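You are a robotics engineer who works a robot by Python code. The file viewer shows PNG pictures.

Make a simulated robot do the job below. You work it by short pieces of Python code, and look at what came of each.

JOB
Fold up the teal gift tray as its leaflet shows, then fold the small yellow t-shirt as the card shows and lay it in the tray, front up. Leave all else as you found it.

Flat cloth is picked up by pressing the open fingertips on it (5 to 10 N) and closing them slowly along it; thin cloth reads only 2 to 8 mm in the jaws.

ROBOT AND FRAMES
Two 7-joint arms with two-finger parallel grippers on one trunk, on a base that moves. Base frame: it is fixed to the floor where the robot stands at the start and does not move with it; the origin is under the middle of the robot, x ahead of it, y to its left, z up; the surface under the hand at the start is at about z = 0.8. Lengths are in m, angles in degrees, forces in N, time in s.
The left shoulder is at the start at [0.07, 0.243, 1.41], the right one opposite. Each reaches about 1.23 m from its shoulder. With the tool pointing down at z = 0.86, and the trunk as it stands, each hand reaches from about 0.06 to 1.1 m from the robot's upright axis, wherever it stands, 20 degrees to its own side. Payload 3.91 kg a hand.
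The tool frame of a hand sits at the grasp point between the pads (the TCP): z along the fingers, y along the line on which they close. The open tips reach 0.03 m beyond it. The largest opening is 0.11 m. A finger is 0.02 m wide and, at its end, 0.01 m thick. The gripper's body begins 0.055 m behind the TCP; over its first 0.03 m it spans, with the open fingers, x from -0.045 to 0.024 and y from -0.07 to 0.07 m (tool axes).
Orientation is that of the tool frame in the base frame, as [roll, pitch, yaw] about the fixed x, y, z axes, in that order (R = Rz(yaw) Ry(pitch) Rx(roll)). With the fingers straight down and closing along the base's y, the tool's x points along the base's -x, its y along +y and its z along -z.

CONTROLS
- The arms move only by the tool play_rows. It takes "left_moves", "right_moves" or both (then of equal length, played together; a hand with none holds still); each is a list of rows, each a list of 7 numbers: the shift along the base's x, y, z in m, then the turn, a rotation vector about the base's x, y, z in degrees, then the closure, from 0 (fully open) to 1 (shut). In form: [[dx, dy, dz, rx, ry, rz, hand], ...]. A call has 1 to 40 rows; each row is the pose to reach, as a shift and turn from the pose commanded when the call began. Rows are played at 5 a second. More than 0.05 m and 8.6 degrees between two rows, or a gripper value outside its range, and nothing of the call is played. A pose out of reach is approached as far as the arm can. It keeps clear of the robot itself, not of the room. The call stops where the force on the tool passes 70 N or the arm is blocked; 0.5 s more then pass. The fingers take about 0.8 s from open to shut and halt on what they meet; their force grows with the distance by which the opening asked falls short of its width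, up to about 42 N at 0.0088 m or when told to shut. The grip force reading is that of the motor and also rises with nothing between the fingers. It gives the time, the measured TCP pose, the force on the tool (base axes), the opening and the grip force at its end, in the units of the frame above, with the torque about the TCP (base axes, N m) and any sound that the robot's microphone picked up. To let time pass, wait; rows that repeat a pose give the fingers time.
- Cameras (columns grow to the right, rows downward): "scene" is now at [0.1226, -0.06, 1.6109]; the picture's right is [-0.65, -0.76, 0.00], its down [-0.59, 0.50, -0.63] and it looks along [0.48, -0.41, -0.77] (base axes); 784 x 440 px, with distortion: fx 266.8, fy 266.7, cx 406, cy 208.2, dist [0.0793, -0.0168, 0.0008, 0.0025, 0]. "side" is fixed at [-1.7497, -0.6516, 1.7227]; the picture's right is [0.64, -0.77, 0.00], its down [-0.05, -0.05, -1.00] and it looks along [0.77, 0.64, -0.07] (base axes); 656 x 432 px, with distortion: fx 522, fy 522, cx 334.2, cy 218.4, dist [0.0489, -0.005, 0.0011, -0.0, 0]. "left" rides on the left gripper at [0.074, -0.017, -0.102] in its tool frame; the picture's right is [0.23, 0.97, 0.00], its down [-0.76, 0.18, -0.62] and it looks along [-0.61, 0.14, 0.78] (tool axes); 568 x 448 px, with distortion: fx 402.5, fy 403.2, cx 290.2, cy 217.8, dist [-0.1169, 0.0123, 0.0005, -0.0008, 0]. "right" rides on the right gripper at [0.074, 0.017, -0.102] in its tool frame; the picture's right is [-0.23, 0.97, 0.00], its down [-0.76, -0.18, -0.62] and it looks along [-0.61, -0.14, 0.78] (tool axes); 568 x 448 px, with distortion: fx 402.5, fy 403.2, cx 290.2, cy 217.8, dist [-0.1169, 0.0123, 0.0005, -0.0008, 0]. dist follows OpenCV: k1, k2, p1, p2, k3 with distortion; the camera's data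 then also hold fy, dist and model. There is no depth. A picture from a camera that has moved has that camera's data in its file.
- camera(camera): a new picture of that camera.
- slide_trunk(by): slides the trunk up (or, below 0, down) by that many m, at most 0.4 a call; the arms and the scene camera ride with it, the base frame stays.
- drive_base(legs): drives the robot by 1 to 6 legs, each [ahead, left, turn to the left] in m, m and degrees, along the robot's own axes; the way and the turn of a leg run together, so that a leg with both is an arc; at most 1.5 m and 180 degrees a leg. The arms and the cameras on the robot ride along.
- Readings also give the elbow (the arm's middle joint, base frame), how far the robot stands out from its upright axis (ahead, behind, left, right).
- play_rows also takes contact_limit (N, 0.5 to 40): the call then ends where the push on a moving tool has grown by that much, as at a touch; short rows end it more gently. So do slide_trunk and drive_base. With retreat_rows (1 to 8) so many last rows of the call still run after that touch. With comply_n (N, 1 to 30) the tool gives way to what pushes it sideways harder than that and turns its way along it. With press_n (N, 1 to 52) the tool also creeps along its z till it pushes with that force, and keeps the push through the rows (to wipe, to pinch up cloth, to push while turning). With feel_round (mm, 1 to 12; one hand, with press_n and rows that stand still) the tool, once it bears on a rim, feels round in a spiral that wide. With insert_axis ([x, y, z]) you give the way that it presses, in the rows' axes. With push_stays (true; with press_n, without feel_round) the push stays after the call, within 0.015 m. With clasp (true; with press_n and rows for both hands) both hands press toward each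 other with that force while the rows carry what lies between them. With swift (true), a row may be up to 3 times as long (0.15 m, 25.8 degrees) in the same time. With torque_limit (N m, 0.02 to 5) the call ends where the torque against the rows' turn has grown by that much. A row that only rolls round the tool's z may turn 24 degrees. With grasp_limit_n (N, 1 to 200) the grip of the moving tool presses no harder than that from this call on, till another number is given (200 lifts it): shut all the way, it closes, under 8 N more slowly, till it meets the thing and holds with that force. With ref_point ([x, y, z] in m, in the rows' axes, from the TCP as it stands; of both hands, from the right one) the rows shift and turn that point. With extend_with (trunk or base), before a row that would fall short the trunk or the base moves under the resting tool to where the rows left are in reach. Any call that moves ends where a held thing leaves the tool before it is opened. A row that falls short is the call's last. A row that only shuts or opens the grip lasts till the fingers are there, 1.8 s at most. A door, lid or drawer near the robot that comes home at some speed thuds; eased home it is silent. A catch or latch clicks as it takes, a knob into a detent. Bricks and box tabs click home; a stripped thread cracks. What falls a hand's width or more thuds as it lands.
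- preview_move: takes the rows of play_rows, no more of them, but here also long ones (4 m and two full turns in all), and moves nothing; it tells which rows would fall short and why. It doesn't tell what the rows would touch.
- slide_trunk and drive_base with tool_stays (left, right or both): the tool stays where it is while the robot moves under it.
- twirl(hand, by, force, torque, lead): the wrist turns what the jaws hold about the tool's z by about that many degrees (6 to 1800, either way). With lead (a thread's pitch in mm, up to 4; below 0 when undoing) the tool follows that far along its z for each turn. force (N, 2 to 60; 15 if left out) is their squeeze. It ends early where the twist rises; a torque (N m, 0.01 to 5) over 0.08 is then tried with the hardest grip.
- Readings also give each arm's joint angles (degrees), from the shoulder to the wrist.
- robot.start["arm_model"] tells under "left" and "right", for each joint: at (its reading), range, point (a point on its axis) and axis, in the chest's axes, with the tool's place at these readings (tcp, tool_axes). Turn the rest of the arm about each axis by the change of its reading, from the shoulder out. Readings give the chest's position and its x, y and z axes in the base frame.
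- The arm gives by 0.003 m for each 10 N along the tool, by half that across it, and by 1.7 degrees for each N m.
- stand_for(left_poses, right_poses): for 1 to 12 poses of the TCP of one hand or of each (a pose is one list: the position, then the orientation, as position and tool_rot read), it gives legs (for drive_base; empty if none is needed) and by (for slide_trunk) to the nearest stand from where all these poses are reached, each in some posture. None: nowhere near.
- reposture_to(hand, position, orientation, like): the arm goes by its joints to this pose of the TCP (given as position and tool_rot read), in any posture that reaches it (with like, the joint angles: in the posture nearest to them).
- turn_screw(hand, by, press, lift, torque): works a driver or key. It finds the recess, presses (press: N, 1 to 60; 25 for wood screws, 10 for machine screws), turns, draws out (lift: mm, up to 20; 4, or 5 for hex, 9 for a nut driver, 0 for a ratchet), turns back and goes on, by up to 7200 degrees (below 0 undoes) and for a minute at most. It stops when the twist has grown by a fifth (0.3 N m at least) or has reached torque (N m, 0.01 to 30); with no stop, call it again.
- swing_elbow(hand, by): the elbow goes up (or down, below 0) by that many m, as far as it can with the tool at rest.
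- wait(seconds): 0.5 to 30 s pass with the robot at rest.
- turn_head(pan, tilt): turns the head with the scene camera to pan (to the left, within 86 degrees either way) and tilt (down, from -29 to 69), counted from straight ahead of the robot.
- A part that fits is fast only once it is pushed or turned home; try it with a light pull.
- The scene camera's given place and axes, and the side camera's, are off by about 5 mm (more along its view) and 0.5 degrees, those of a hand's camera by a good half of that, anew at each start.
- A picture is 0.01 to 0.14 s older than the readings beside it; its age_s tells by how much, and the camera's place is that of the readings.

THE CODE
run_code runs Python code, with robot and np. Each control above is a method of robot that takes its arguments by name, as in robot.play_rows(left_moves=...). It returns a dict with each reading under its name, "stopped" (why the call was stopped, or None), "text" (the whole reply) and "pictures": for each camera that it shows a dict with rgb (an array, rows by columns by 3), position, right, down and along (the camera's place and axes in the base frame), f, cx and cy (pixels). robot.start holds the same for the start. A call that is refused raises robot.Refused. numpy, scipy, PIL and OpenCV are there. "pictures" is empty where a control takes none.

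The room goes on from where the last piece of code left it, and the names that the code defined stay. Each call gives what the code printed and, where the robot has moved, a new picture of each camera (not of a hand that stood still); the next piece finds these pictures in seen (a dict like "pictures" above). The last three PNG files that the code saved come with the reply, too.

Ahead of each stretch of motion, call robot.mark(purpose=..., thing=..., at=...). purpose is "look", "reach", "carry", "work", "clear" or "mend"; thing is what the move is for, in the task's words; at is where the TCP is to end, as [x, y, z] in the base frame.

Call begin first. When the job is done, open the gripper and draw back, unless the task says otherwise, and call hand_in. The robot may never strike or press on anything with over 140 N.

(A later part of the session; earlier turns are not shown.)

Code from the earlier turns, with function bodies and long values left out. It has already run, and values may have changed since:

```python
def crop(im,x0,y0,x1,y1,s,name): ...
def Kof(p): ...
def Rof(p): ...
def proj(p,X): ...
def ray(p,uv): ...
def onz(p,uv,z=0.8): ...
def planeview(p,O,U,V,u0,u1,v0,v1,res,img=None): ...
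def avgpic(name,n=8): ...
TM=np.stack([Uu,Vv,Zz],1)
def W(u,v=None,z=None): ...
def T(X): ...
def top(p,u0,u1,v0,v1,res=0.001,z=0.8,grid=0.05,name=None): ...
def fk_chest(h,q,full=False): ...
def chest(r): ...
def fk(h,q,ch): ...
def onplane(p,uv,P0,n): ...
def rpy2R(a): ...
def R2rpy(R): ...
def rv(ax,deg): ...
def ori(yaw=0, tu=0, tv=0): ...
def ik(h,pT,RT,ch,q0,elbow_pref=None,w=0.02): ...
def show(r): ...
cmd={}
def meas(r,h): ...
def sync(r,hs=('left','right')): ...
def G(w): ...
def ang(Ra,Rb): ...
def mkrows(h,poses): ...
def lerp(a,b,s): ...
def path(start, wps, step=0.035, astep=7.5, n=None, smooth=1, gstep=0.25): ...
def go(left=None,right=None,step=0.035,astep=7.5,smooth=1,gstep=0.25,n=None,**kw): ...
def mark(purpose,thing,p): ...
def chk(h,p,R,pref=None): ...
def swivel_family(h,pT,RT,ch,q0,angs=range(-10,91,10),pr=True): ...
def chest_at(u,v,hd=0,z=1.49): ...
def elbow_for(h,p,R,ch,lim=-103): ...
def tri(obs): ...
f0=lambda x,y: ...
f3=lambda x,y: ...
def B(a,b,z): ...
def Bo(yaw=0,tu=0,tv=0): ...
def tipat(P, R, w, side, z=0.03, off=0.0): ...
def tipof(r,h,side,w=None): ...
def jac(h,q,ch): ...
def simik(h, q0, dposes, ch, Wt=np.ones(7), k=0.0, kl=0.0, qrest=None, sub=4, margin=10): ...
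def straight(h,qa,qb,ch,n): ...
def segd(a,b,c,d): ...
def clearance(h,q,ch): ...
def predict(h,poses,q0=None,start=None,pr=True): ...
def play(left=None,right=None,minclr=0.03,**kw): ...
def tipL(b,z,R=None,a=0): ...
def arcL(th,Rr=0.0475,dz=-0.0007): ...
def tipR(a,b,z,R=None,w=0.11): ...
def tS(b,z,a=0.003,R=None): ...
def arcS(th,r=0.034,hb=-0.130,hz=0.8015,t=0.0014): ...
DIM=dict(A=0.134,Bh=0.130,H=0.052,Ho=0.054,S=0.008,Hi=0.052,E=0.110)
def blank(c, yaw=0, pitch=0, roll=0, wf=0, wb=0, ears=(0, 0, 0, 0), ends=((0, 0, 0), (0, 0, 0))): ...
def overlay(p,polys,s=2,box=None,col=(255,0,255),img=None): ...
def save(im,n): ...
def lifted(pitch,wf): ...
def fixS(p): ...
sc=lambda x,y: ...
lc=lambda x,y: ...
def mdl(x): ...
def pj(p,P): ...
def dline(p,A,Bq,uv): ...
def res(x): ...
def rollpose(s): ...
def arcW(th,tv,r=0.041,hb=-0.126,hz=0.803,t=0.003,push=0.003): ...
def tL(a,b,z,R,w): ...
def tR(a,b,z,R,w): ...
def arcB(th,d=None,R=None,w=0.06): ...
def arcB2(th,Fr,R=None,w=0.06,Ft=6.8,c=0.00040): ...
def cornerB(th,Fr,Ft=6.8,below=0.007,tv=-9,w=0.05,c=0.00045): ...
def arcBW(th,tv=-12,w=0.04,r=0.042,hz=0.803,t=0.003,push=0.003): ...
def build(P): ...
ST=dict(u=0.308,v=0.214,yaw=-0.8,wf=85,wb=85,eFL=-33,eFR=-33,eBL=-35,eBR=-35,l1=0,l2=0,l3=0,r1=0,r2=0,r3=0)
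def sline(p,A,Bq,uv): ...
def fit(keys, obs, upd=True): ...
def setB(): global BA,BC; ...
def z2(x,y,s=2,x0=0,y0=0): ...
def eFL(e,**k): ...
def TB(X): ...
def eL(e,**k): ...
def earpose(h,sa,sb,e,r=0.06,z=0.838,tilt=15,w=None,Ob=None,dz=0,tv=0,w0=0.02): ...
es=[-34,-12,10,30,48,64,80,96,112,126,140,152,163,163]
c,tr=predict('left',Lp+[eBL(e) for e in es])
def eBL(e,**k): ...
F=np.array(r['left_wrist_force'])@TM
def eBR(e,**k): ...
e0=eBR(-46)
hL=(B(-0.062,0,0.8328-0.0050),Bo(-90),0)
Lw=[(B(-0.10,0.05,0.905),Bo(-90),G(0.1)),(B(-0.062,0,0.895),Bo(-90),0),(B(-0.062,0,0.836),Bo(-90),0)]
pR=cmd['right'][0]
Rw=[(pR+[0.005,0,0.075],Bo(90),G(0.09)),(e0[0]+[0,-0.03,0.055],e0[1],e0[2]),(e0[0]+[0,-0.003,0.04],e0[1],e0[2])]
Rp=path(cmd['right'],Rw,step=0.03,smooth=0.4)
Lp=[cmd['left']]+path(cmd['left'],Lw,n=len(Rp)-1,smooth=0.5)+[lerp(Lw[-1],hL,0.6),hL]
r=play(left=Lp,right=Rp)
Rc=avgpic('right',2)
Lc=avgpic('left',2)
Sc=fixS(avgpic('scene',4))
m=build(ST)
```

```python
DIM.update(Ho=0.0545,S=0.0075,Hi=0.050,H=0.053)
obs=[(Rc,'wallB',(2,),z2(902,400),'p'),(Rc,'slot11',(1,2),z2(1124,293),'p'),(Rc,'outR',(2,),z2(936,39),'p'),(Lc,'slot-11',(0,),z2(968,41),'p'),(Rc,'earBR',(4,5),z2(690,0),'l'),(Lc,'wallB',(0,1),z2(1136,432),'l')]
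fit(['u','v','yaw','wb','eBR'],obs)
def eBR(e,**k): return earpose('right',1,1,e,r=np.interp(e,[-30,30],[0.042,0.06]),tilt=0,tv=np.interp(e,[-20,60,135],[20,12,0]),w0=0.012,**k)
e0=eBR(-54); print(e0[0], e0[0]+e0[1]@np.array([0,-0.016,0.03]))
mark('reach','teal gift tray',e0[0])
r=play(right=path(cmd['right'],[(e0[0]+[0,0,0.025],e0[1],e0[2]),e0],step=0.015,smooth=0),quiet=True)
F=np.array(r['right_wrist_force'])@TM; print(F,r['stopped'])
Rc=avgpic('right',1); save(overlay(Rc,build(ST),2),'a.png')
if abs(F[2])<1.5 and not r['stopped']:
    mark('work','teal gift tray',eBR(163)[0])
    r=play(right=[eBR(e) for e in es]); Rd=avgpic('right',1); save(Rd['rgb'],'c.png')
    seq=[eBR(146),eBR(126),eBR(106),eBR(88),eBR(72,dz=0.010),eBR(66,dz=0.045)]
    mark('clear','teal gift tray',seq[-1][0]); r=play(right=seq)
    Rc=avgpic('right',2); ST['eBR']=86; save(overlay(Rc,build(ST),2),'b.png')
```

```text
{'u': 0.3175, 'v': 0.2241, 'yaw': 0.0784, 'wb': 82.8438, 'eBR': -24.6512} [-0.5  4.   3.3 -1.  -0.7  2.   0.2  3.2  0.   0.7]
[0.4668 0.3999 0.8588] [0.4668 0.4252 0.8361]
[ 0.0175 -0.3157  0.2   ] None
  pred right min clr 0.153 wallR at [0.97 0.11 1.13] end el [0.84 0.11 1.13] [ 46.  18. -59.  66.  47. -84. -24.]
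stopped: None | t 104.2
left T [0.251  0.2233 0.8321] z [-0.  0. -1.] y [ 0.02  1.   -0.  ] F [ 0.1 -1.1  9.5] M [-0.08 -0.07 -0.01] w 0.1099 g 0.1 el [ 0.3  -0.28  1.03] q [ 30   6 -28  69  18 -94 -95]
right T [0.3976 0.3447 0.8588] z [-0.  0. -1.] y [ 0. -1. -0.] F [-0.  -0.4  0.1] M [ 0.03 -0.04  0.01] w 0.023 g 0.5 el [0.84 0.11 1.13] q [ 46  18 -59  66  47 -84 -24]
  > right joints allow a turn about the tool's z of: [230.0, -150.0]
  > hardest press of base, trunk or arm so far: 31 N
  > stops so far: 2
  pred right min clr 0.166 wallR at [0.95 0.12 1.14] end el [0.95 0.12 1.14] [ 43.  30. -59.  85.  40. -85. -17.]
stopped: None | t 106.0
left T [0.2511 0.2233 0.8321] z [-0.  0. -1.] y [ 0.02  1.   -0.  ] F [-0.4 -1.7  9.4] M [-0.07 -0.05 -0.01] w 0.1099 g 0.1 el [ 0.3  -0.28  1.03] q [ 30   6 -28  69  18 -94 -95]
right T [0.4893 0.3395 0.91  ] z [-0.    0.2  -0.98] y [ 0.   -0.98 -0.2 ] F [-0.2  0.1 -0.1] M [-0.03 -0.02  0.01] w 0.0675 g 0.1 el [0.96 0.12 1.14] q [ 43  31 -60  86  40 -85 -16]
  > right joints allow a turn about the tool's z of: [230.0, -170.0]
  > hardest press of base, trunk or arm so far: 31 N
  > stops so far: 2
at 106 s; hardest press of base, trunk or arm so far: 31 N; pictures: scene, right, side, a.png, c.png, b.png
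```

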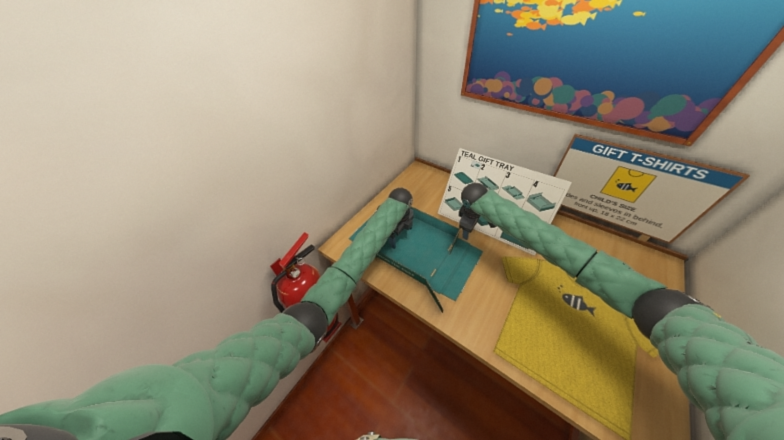

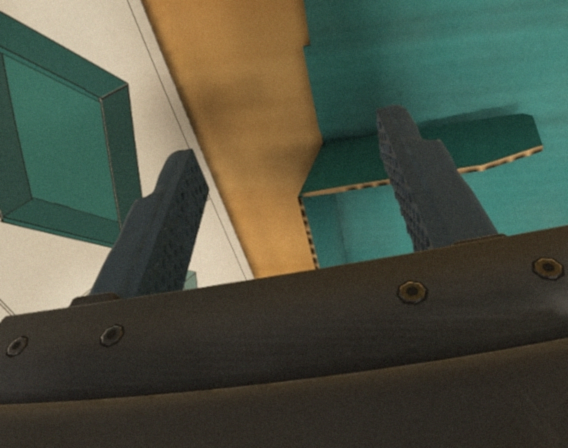

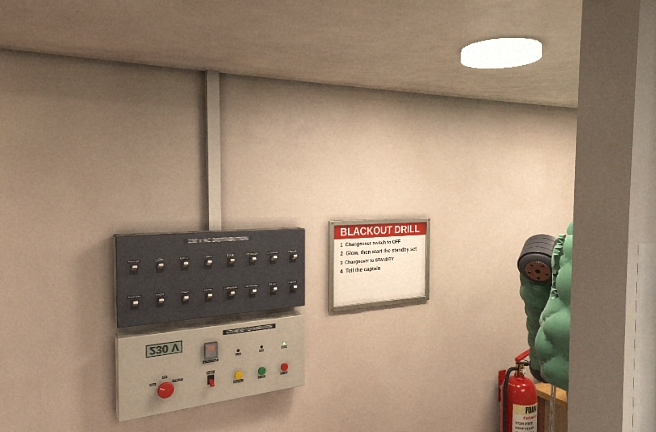

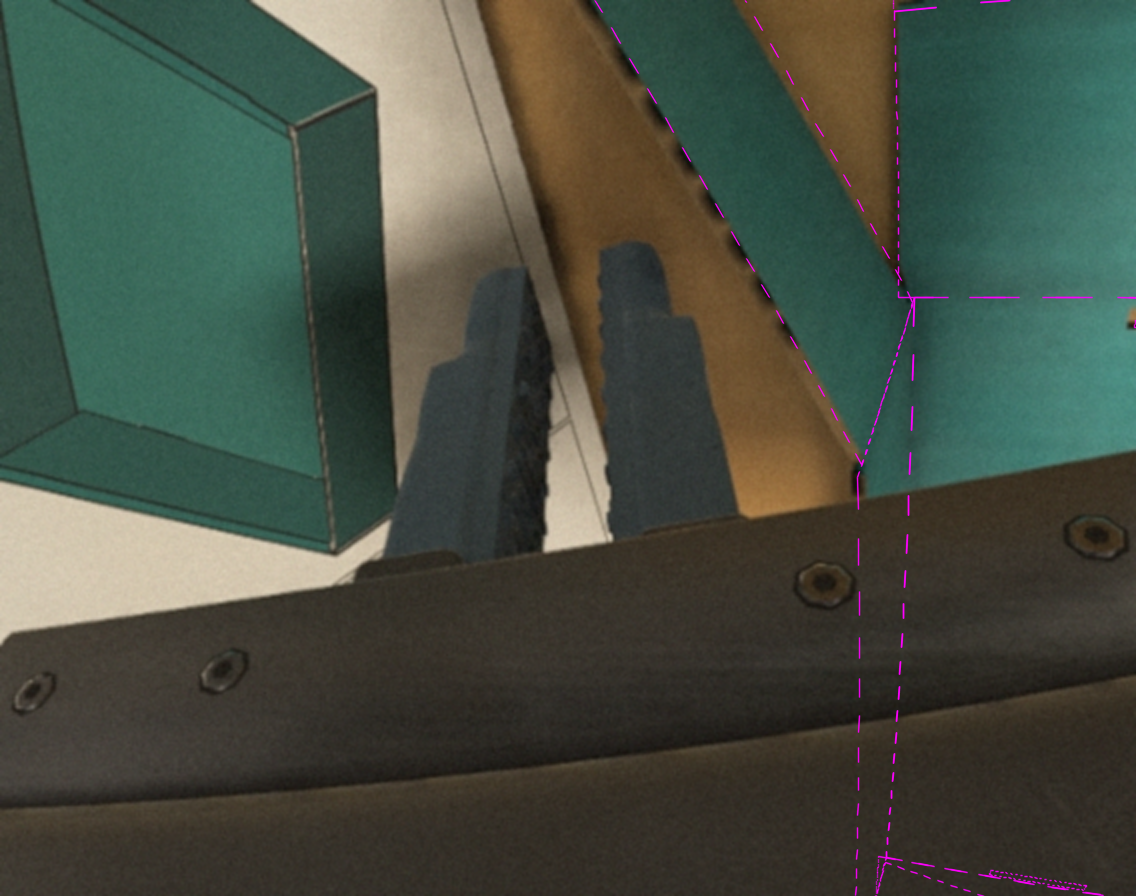

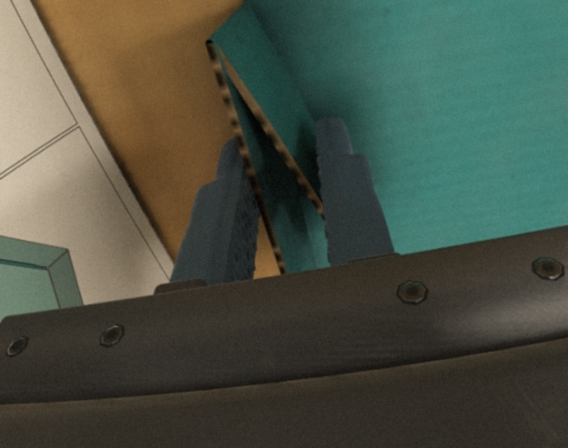

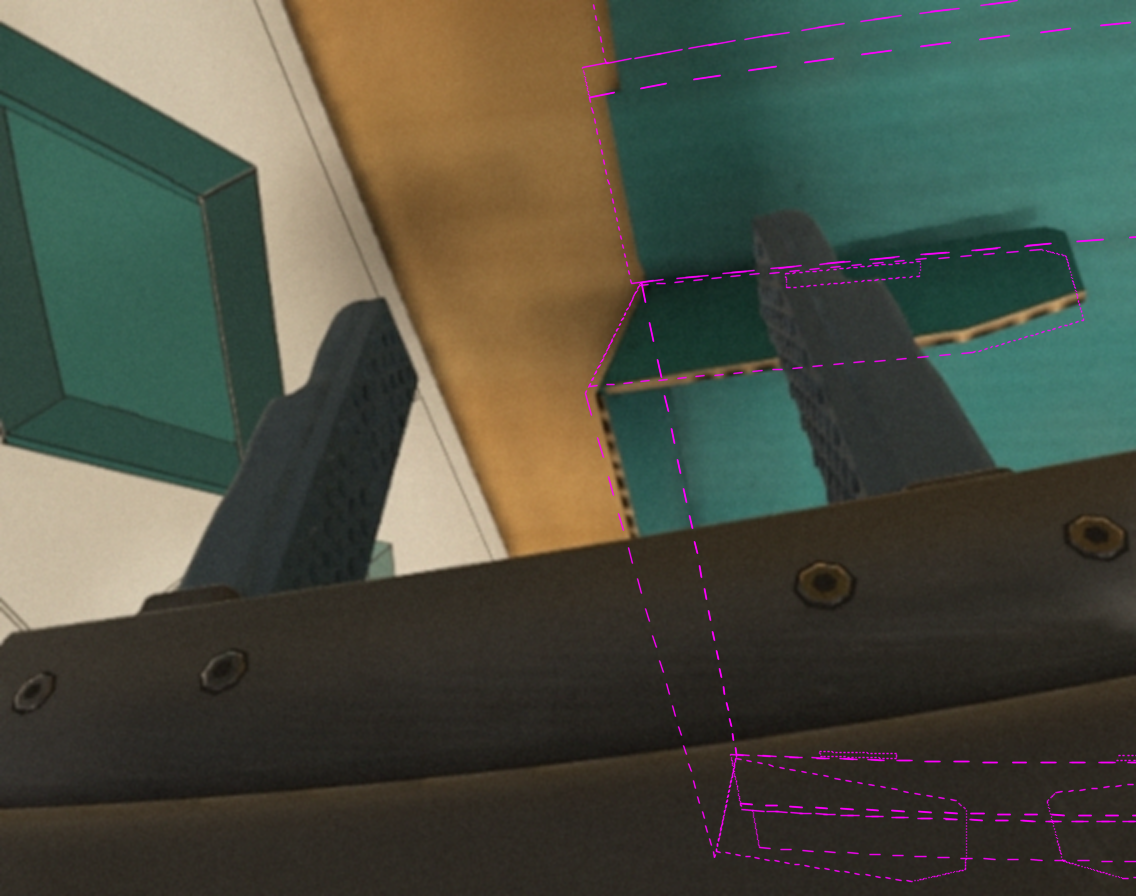

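```python
obs=[(Rc,'wallB',(2,),z2(600,393),'p'),(Rc,'outR',(2,),z2(608,93),'p'),(Rc,'earBR',(3,),z2(1083,294),'p'),(Rc,'wallB',(0,1),z2(697,525),'l'),(Rc,'wallB',(2,3),z2(636,535),'l')]
fit(['u','v','yaw','wb','eBR'],obs)
def eFR(e,**k): return earpose('right',1,-1,e,tilt=0,**k)
e0=eFR(-50)
Rw=[(e0[0]+[0.01,0.12,0.06],lerp(cmd['right'],e0,0.7)[1],G(0.035)),(e0[0]+[0,0.002,0.045],e0[1],e0[2]),e0]
Rp=path(cmd['right'],Rw,step=0.035,smooth=0.4)
c,_=predict('right',Rp+[eFR(e) for e in es])
mark('reach','teal gift tray',e0[0])
r=play(right=Rp,quiet=True)
F=np.array(r['right_wrist_force'])@TM; print(F,r['stopped'])
Rc=avgpic('right',1); save(overlay(Rc,build(ST),2),'a.png')
if abs(F[2])<1.5 and not r['stopped']:
    mark('work','teal gift tray',eFR(163)[0])
    r=play(right=[eFR(e) for e in es]); Rd=avgpic('right',1); save(Rd['rgb'],'c.png')
    seq=[eFR(146),eFR(126),eFR(106),eFR(88),eFR(72,dz=0.010),eFR(66,dz=0.045)]
    mark('clear','teal gift tray',seq[-1][0]); r=play(right=seq)
    Rc=avgpic('right',2); ST['eFR']=86; save(overlay(Rc,build(ST),2),'b.png')
```

```text
{'u': 0.3152, 'v': 0.2241, 'yaw': -0.7837, 'wb': 84.1638, 'eBR': 82.5881} [-1.1  0.5 -3.9  1.7  6.5  0.1  2.4 -1.4]
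  pred right min clr 0.111 wallR at [1.01 0.04 1.07] end el [0.89 0.05 1.07] [ 35.  21. -64.  93.  39. -92.  -1.]
[-0.186  -0.0736 -0.1   ] None
  pred right min clr 0.112 wallR at [1.01 0.04 1.07] end el [0.89 0.05 1.07] [ 35.  20. -64.  93.  39. -92.  -2.]
stopped: None | t 111.7
left T [0.2508 0.2235 0.8321] z [-0.  0. -1.] y [ 0.02  1.   -0.  ] F [-0.5  1.6  9.3] M [-0.09 -0.06 -0.02] w 0.1098 g 0.0 el [ 0.3  -0.28  1.03] q [ 30   6 -28  69  18 -94 -95]
right T [0.3939 0.1009 0.8587] z [ 0.  0. -1.] y [-0.01 -1.   -0.  ] F [-0.   0.1  0.2] M [ 0.02 -0.05  0.  ] w 0.023 g 0.5 el [0.9  0.05 1.07] q [ 35  21 -64  93  40 -92  -1]
  > right joints allow a turn about the tool's z of: [180.0, -190.0]
  > hardest press of base, trunk or arm so far: 31 N
  > stops so far: 2
  pred right min clr 0.137 wallR at [0.98 0.06 1.09] end el [0.98 0.06 1.09] [ 33.  30. -62. 106.  42. -95.   0.]
stopped: None | t 113.5
left T [0.2509 0.2236 0.8321] z [-0.  0. -1.] y [ 0.02  1.   -0.  ] F [-1.2  0.2  9.5] M [-0.1  -0.06 -0.02] w 0.1098 g 0.1 el [ 0.3  -0.28  1.03] q [ 30   6 -28  69  18 -94 -95]
right T [0.4857 0.1012 0.9038] z [-0.  0. -1.] y [-0.02 -1.   -0.  ] F [-0.4 -0.4  0. ] M [ 0.05 -0.05  0.  ] w 0.0696 g 0.1 el [0.99 0.06 1.08] q [ 33  30 -62 106  42 -95   0]
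  > right joints allow a turn about the tool's z of: [210.0, -190.0]
  > hardest press of base, trunk or arm so far: 31 N
  > stops so far: 2
at 114 s; hardest press of base, trunk or arm so far: 31 N; pictures: scene, right, side, a.png, c.png, b.png
```

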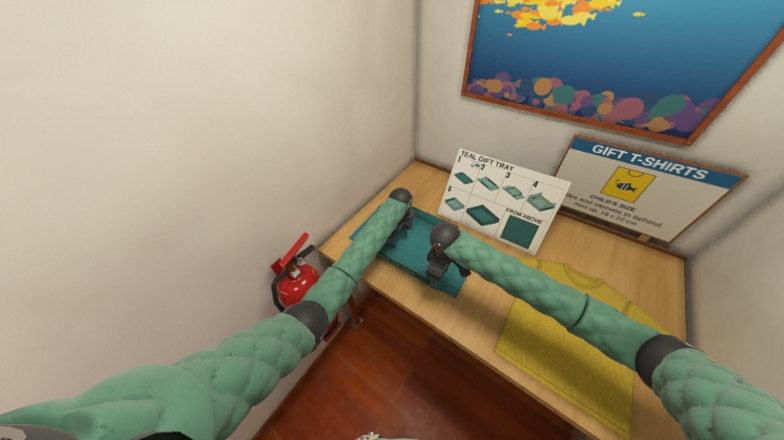

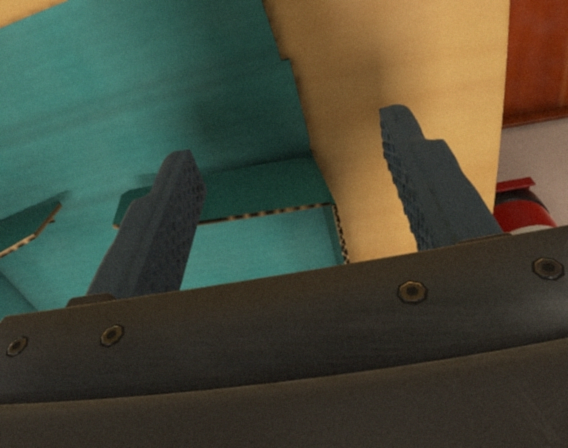

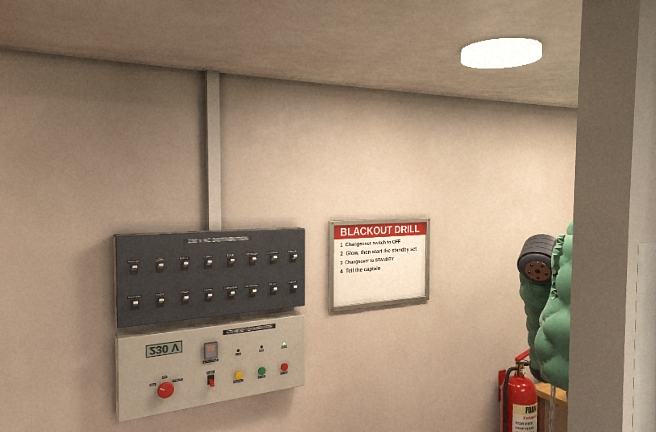

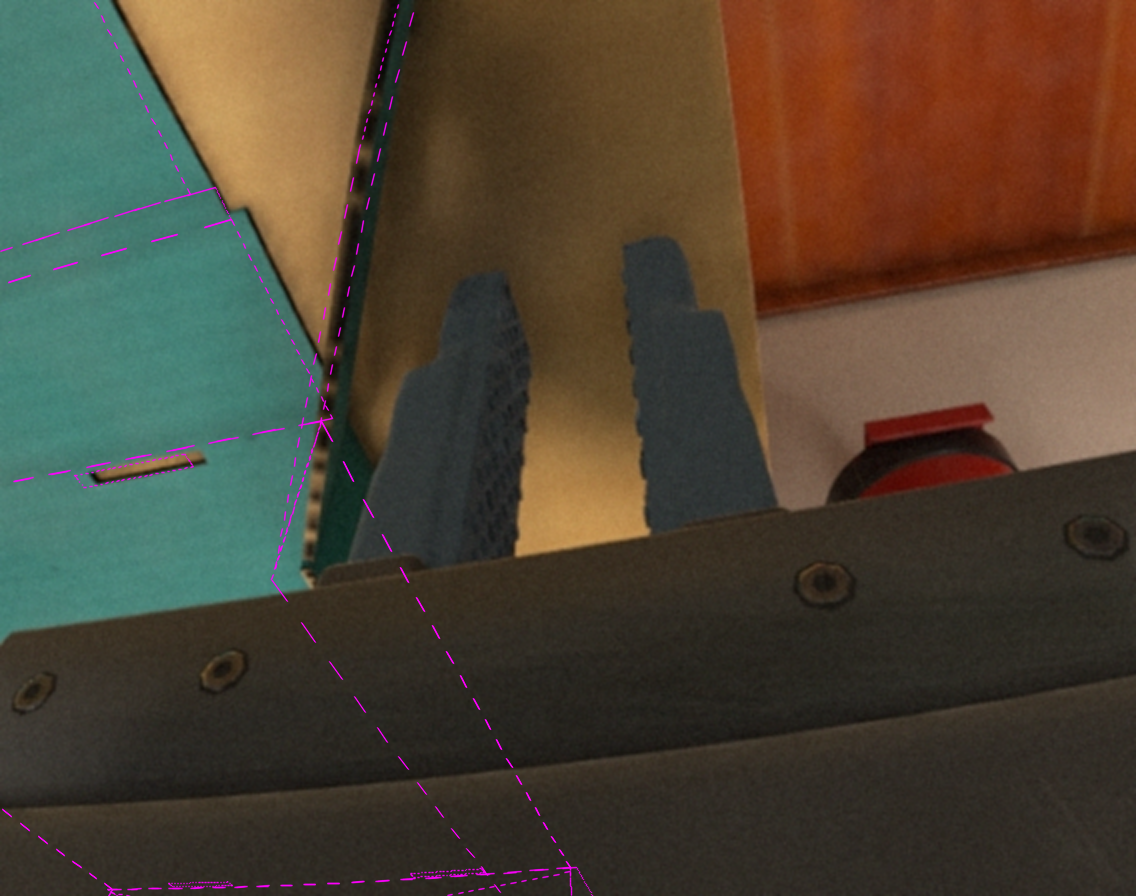

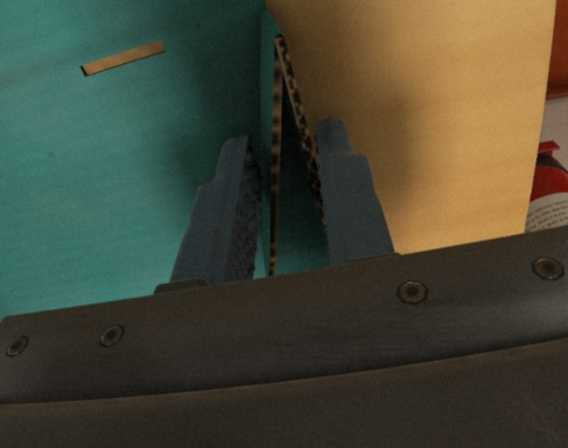

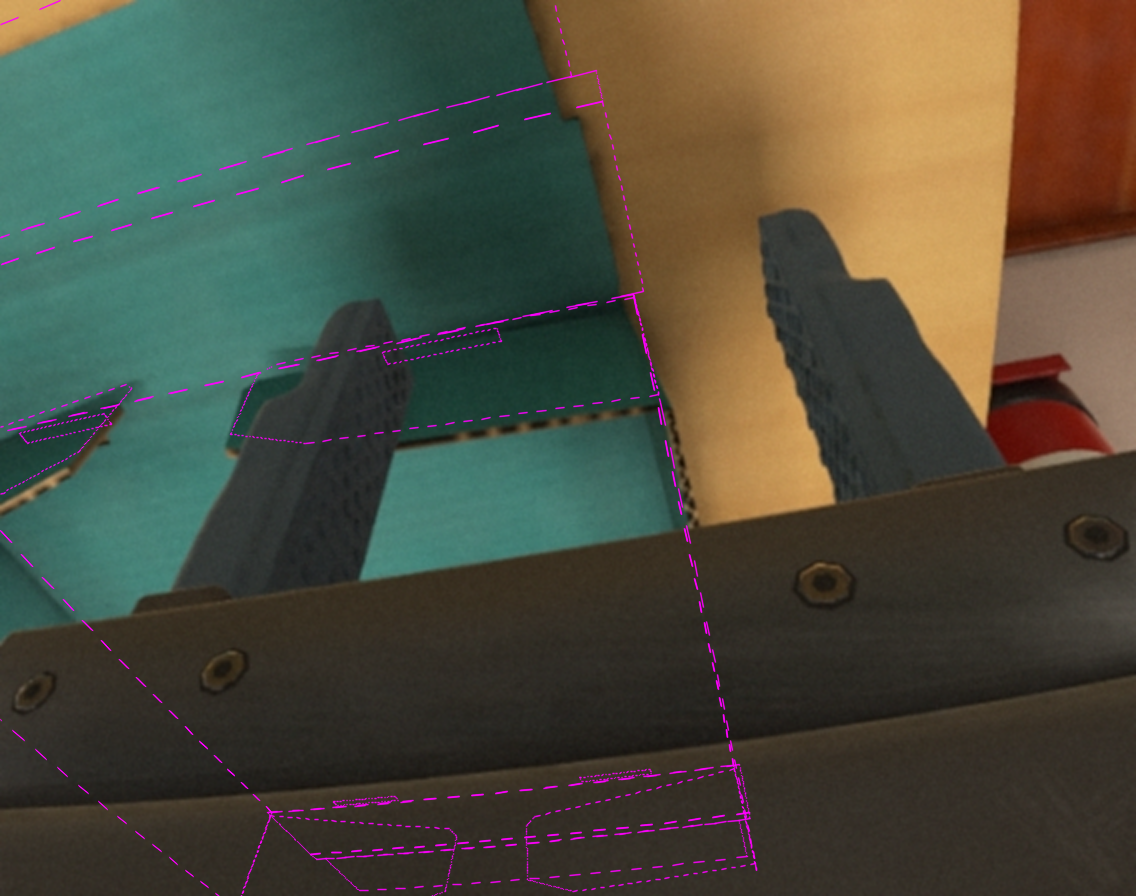

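```python
Lc=avgpic('left',2); Rc=avgpic('right',3)
obs=[(Rc,'wallF',(2,),z2(663,407),'p'),(Rc,'outR',(1,),z2(620,304),'p'),(Rc,'outR',(0,3),z2(580,119),'l'),(Rc,'outR',(2,3),z2(580,119),'l'),(Rc,'inR',(2,3),z2(0,57),'l'),(Rc,'inR',(2,3),z2(150,0),'l'),
(Rc,'earFR',(3,),z2(230,455),'p'),(Rc,'earBR',(3,),z2(122,412),'p'),(Rc,'wallF',(2,3),z2(690,525),'l'),(Rc,'wallB',(0,1),z2(70,615),'l')]
obs[1]=(Rc,'outR',(0,),z2(620,304),'p')
fit(['u','v','yaw','wf','eFR','eBR'],obs)
save(overlay(Rc,build(ST),2),'a.png'); save(overlay(Lc,build(ST),2),'b.png')
```

```text
{'u': 0.3091, 'v': 0.2221, 'yaw': 0.604, 'wf': 84.1732, 'eFR': 85.1191, 'eBR': 80.1288} [  0.6   1.9  10.5  -1.4  -7.7   0.2   1.1   3.9   1.6  -0.9 -23.   23.    0.8  -3.4]
at 114 s; hardest press of base, trunk or arm so far: 31 N; pictures: a.png, b.png
```

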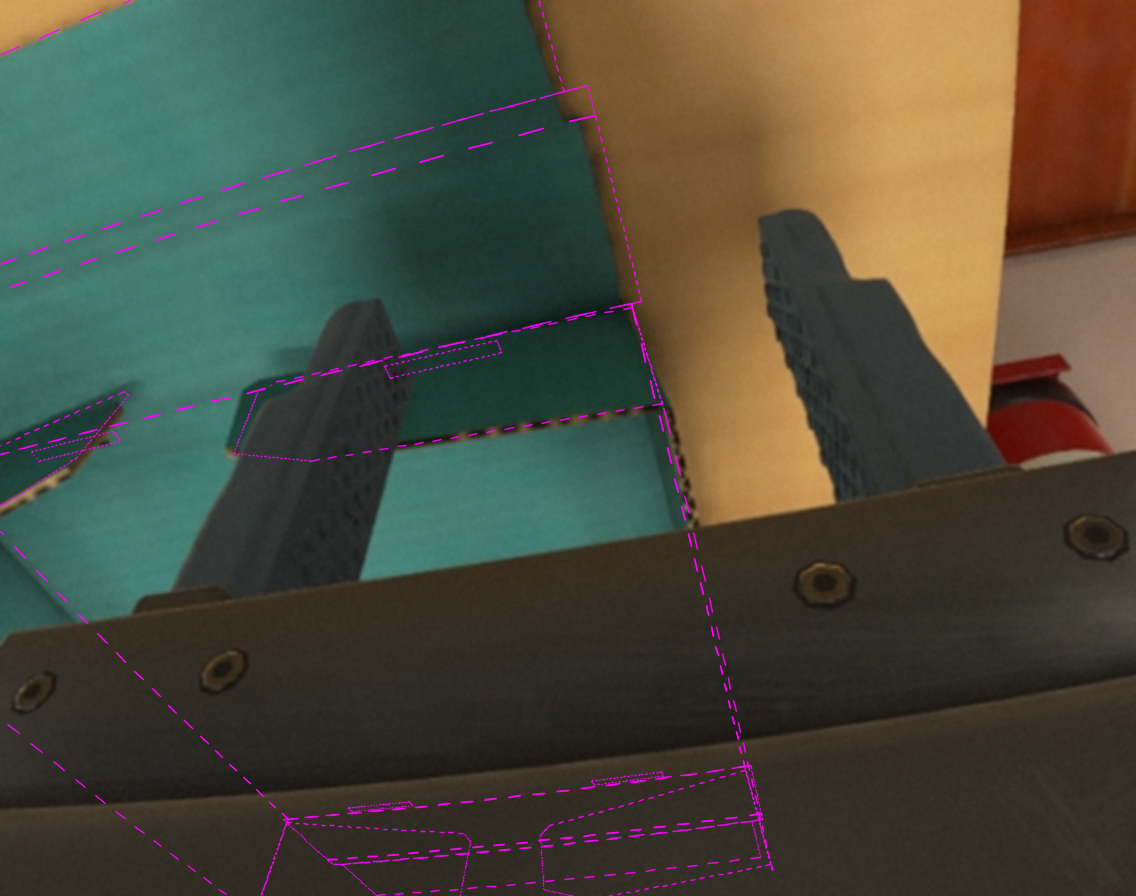

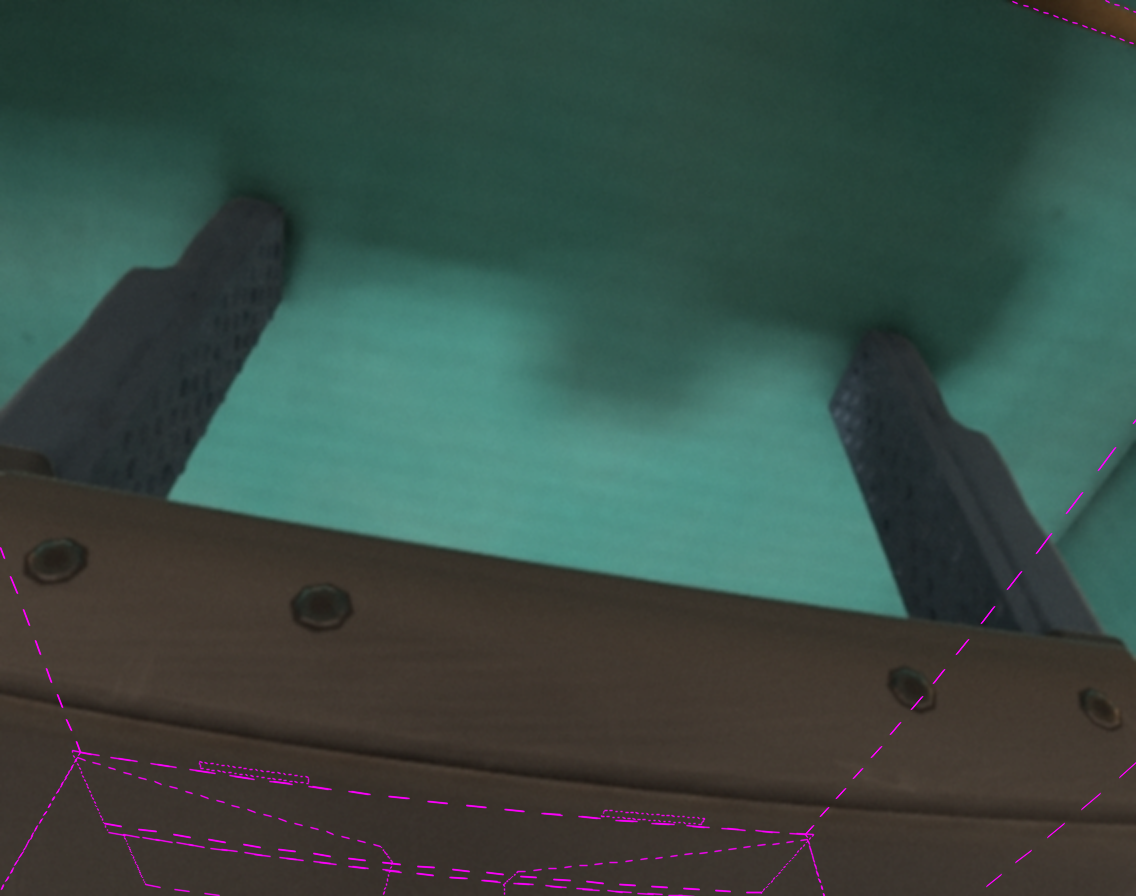

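```python
obs=[(Rc,'wallF',(2,),z2(663,407),'p'),(Rc,'outR',(2,3),z2(580,119),'l'),(Rc,'inR',(2,3),z2(0,57),'l'),(Rc,'inR',(2,3),z2(150,0),'l'),
(Rc,'earFR',(3,),z2(230,455),'p'),(Rc,'wallF',(2,3),z2(690,525),'l'),(Rc,'wallF',(0,1),z2(676,525),'l'),(Rc,'wallB',(0,1),z2(70,615),'l'),(Lc,'wallB',(0,1),z2(1136,440),'l'),(Lc,'slot-11',(0,1),z2(1012,0),'l'),(Lc,'slot-11',(0,1),z2(1136,42),'l'),
(Rc,'earBR',(4,5),z2(0,512),'l'),(Rc,'earBR',(3,),z2(108,430),'p')]
fit(['u','v','yaw','wf','eFR','eBR','wb'],obs)
crop(Rc['rgb'],0,160,130,290,7,'a.png'); save(overlay(Rc,build(ST),2),'b.png')
```

```text
{'u': 0.3086, 'v': 0.2245, 'yaw': 0.4845, 'wf': 82.3108, 'eFR': 84.0856, 'eBR': 81.4371, 'wb': 90.8} [-0.1  3.1 -1.3  0.1  2.6 -2.6  1.4 -0.1 -1.6 -1.6 -2.2  0.6 -0.1 -4.9  1.4  2.6]
at 114 s; hardest press of base, trunk or arm so far: 31 N; pictures: a.png, b.png
```

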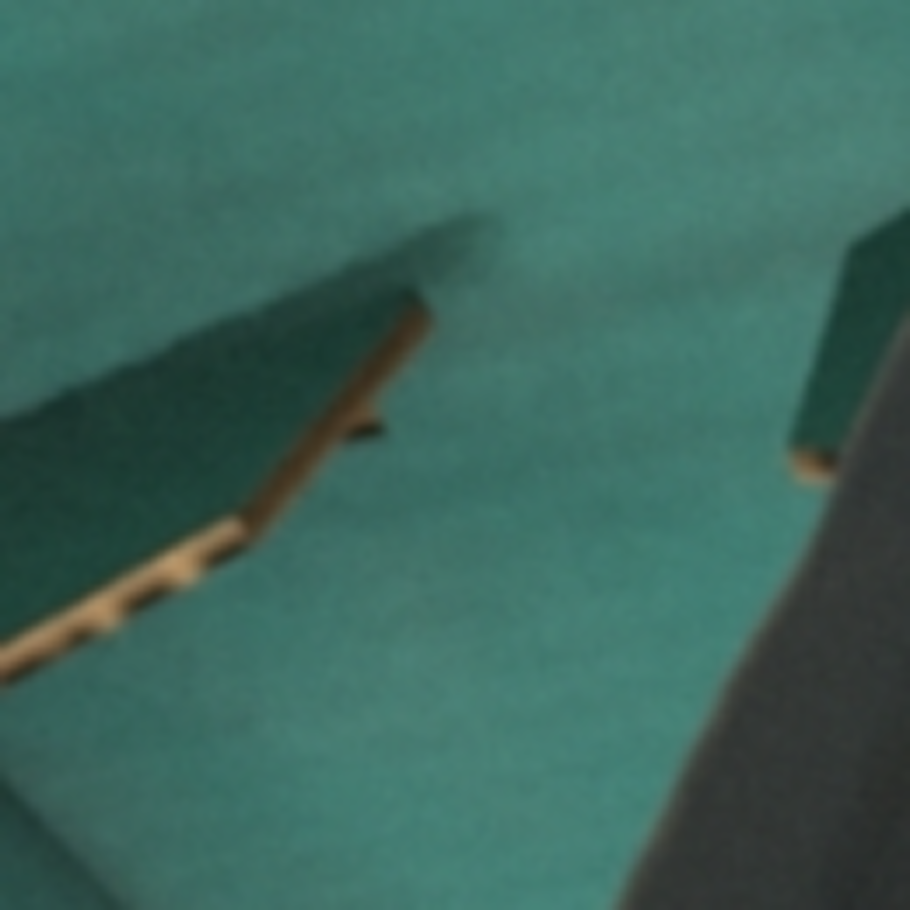

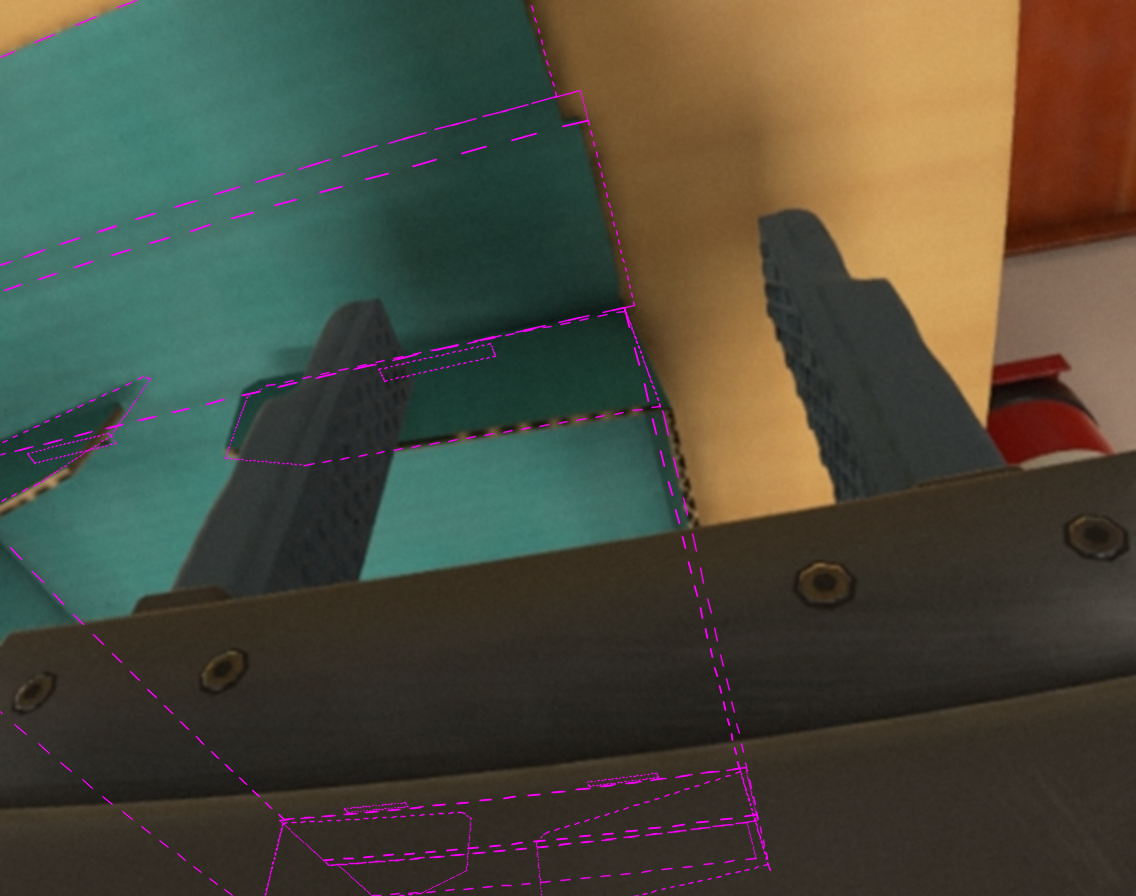

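```python
ST.update(wb=84,eBR=81); setB()
def tE(a,z,tu,w,side=-1,b=0,zt=0.03,yaw=0): return tipat(B(a,b,z),Bo(yaw,tu,0),w,side,z=zt)
e0=tE(0.256,0.8025,-4,0.06)
Rw=[(e0[0]+[-0.01,-0.05,0.06],Bo(35),G(0.06)),(e0[0]+[0,0,0.03],e0[1],e0[2]),e0]
Rp=path(cmd['right'],Rw,step=0.03,smooth=0.4)+[tE(0.254,0.7998,-4,0.06),tE(0.251,0.7993,-4,0.06)]
p,R,g=cmd['left']; hL2=(p-[0,0,0.006],R,g)
mark('reach','teal gift tray',e0[0])
r=play(right=Rp,left=[lerp(cmd['left'],hL2,min(1,(i+1)/4)) for i in range(4)])
print(TB(tipof(r,'right',-1)))
Rc=avgpic('right',2); save(overlay(Rc,build(ST),2),'a.png'); top(Rc,0.46,0.62,0.17,0.33,0.0002,grid=0.01,z=0.803,name='b.png')
```

```text
pred left min clr 0.124 lever at [ 0.3  -0.28  1.03] end el [ 0.3  -0.28  1.03] [ 30.   6. -28.  68.  18. -93. -95.]
  pred right min clr 0.118 wallR at [1.   0.02 1.06] end el [ 0.98 -0.03  1.02] [ 21.  24. -37.  92.  33. -91.  63.]
stopped: None | t 117.3
left T [0.2509 0.2236 0.832 ] z [-0.  0. -1.] y [ 0.02  1.   -0.  ] F [-0.5 -2.7 22.6] M [-0.2  -0.08 -0.01] w 0.1098 g 0.2 el [ 0.3  -0.28  1.03] q [ 30   6 -28  68  18 -93 -95]
right T [0.5327 0.2258 0.8324] z [-0.06 -0.   -1.  ] y [-1.   -0.01  0.06] F [ 1.2 -0.3  1.2] M [-0.04 -0.08  0.  ] w 0.0589 g 1.2 el [ 0.98 -0.03  1.02] q [ 21  24 -37  92  33 -91  63]
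  > left joints allow a turn about the tool's z of: [90.0, -110.0]
  > right joints allow a turn about the tool's z of: [140.0, -260.0]
  > hardest press of base, trunk or arm so far: 31 N
  > stops so far: 2
[ 0.2516 -0.0008  0.8006]
at 117 s; hardest press of base, trunk or arm so far: 31 N; pictures: scene, right, side, a.png, b.png
```

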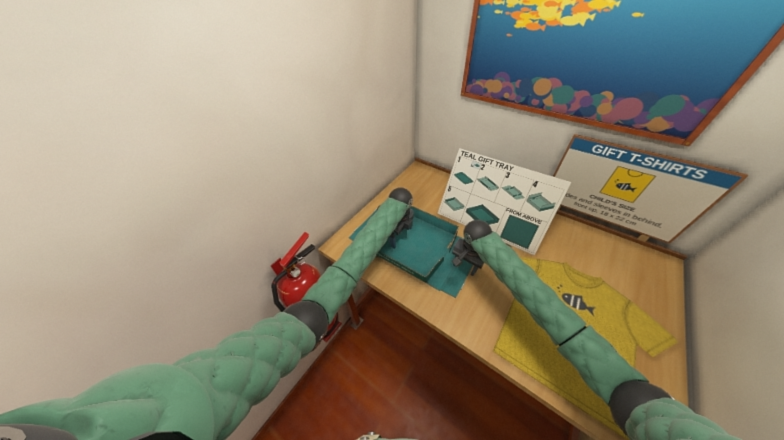

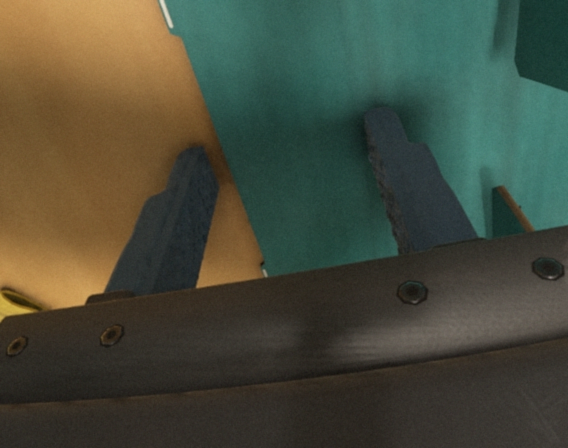

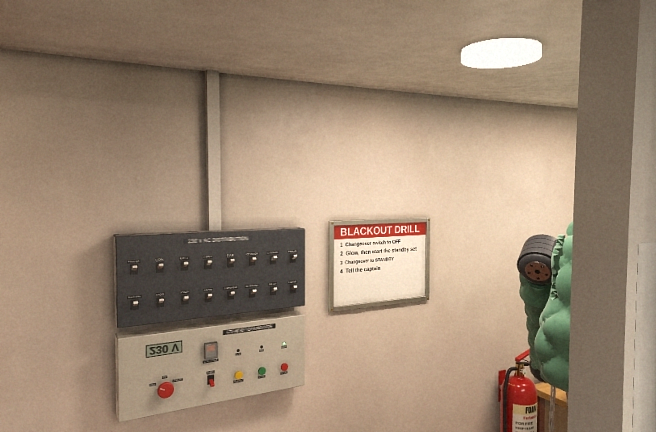

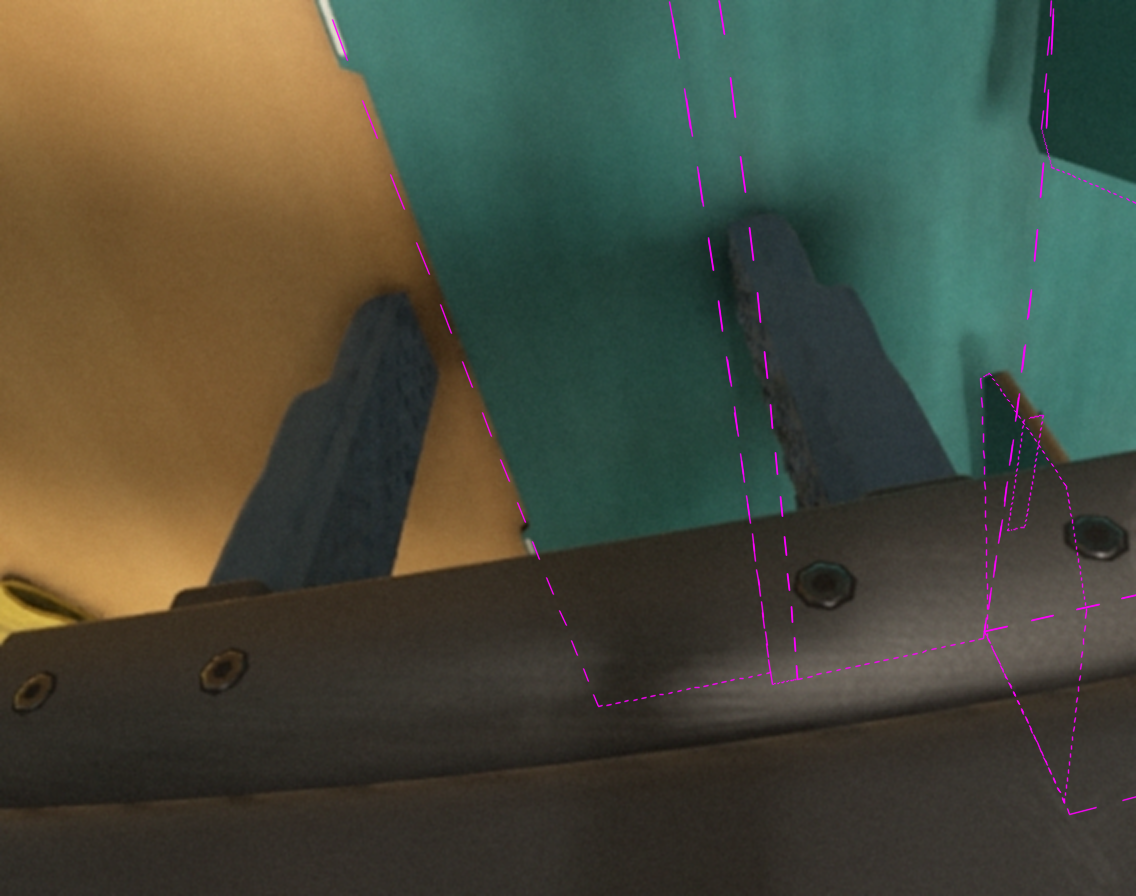

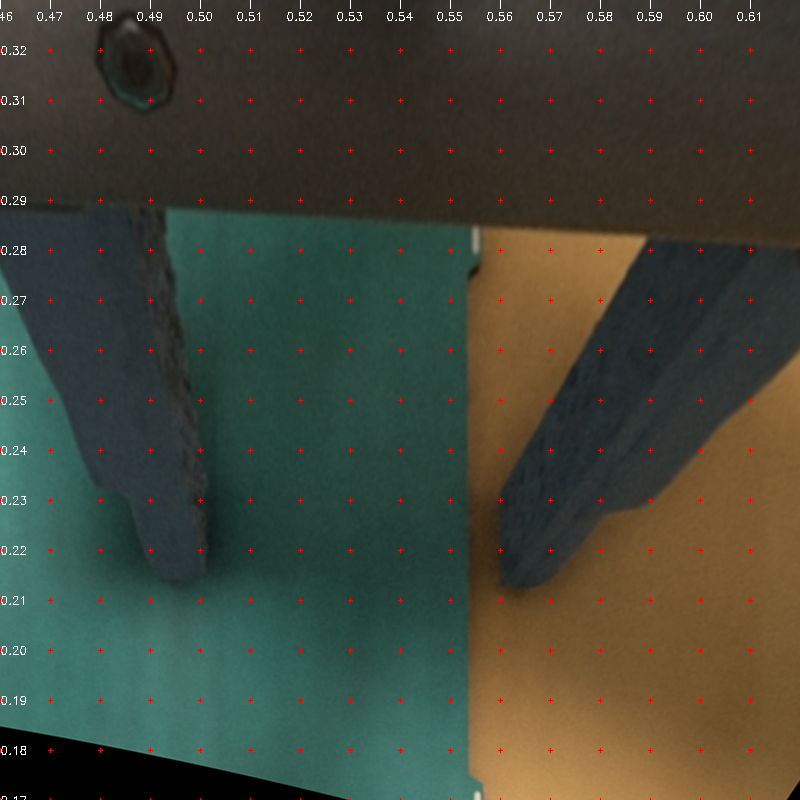

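```python
mark('work','teal gift tray',tE(0.228,0.855,-4,0.06)[0])
r=play(right=[tE(a,0.7993,-4,0.06) for a in (0.247,0.244,0.2405)])
be=TB(tipof(r,'right',-1)); print(be)
F=np.array(r['right_wrist_force'])@TM
H0=be[0]-0.1095
def arcE(th,Fr,Ft=3.3,c=0.00042,short=0.0):
    x=np.radians(th); er=np.array([np.cos(x),np.sin(x)]); et=np.array([-np.sin(x),np.cos(x)])
    P=np.array([H0,0.8015])+(0.1095-short)*er-0.0012*et+c*(-Fr*er+Ft*et)
    return tE(P[0],P[1],-4,0.06)
if F[0]>6:
    Fr=F[0]
    r=play(right=[arcE(1,Fr,0),arcE(4,Fr,2,short=0.0002),arcE(9,Fr,short=0.0005),arcE(15,Fr,short=0.0008),arcE(22,Fr,short=0.001),arcE(29,Fr,short=0.001)]); print(TB(tipof(r,'right',-1)))
Rc=avgpic('right',2); Sc=fixS(avgpic('scene',3)); ST.update(r1=29); m=build(ST)
save(overlay(Rc,m,2),'a.png'); save(overlay(Sc,m,7,(320,175,500,325)),'b.png')
```

```text
pred right min clr 0.143 wallR at [ 0.98 -0.03  1.02] end el [ 0.97 -0.03  1.02] [ 21.  23. -38.  91.  32. -91.  63.]
stopped: None | t 118.3
left T [0.2509 0.2236 0.8321] z [-0.01  0.   -1.  ] y [ 0.02  1.   -0.  ] F [-1.8 -3.5 22. ] M [-0.18 -0.07  0.02] w 0.1098 g 0.1 el [ 0.3  -0.28  1.03] q [ 30   6 -28  68  18 -93 -95]
right T [0.5253 0.226  0.8322] z [-0.06 -0.   -1.  ] y [-1.   -0.    0.06] F [ 9.2 -0.5  1.8] M [-0.03 -0.35  0.  ] w 0.0598 g 4.2 el [ 0.98 -0.02  1.02] q [ 21  23 -38  91  32 -91  63]
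  > right joints allow a turn about the tool's z of: [140.0, -260.0]
  > hardest press of base, trunk or arm so far: 31 N
  > stops so far: 2
[ 0.2448 -0.0005  0.8005]
  pred right min clr 0.146 wallR at [ 0.97 -0.02  1.02] end el [ 0.96 -0.01  1.03] [ 23.  23. -37.  95.  33. -97.  65.]
stopped: None | t 120.0
left T [0.2504 0.2238 0.832 ] z [-0.  0. -1.] y [ 0.02  1.   -0.  ] F [-1.8 -5.5 24.4] M [-0.17 -0.07  0.  ] w 0.1099 g 0.0 el [ 0.3  -0.28  1.03] q [ 30   6 -28  68  18 -93 -95]
right T [0.5079 0.2259 0.8856] z [-0.07 -0.   -1.  ] y [-1.   -0.01  0.07] F [-0.2 -0.2  0.1] M [ 0.04 -0.05  0.01] w 0.0589 g 0.1 el [ 0.97 -0.01  1.03] q [ 23  23 -38  95  34 -96  65]
  > right joints allow a turn about the tool's z of: [140.0, -260.0]
  > hardest press of base, trunk or arm so far: 31 N
  > stops so far: 2
[ 0.2267 -0.0004  0.8537]
at 120 s; hardest press of base, trunk or arm so far: 31 N; pictures: scene, right, side, a.png, b.png
```

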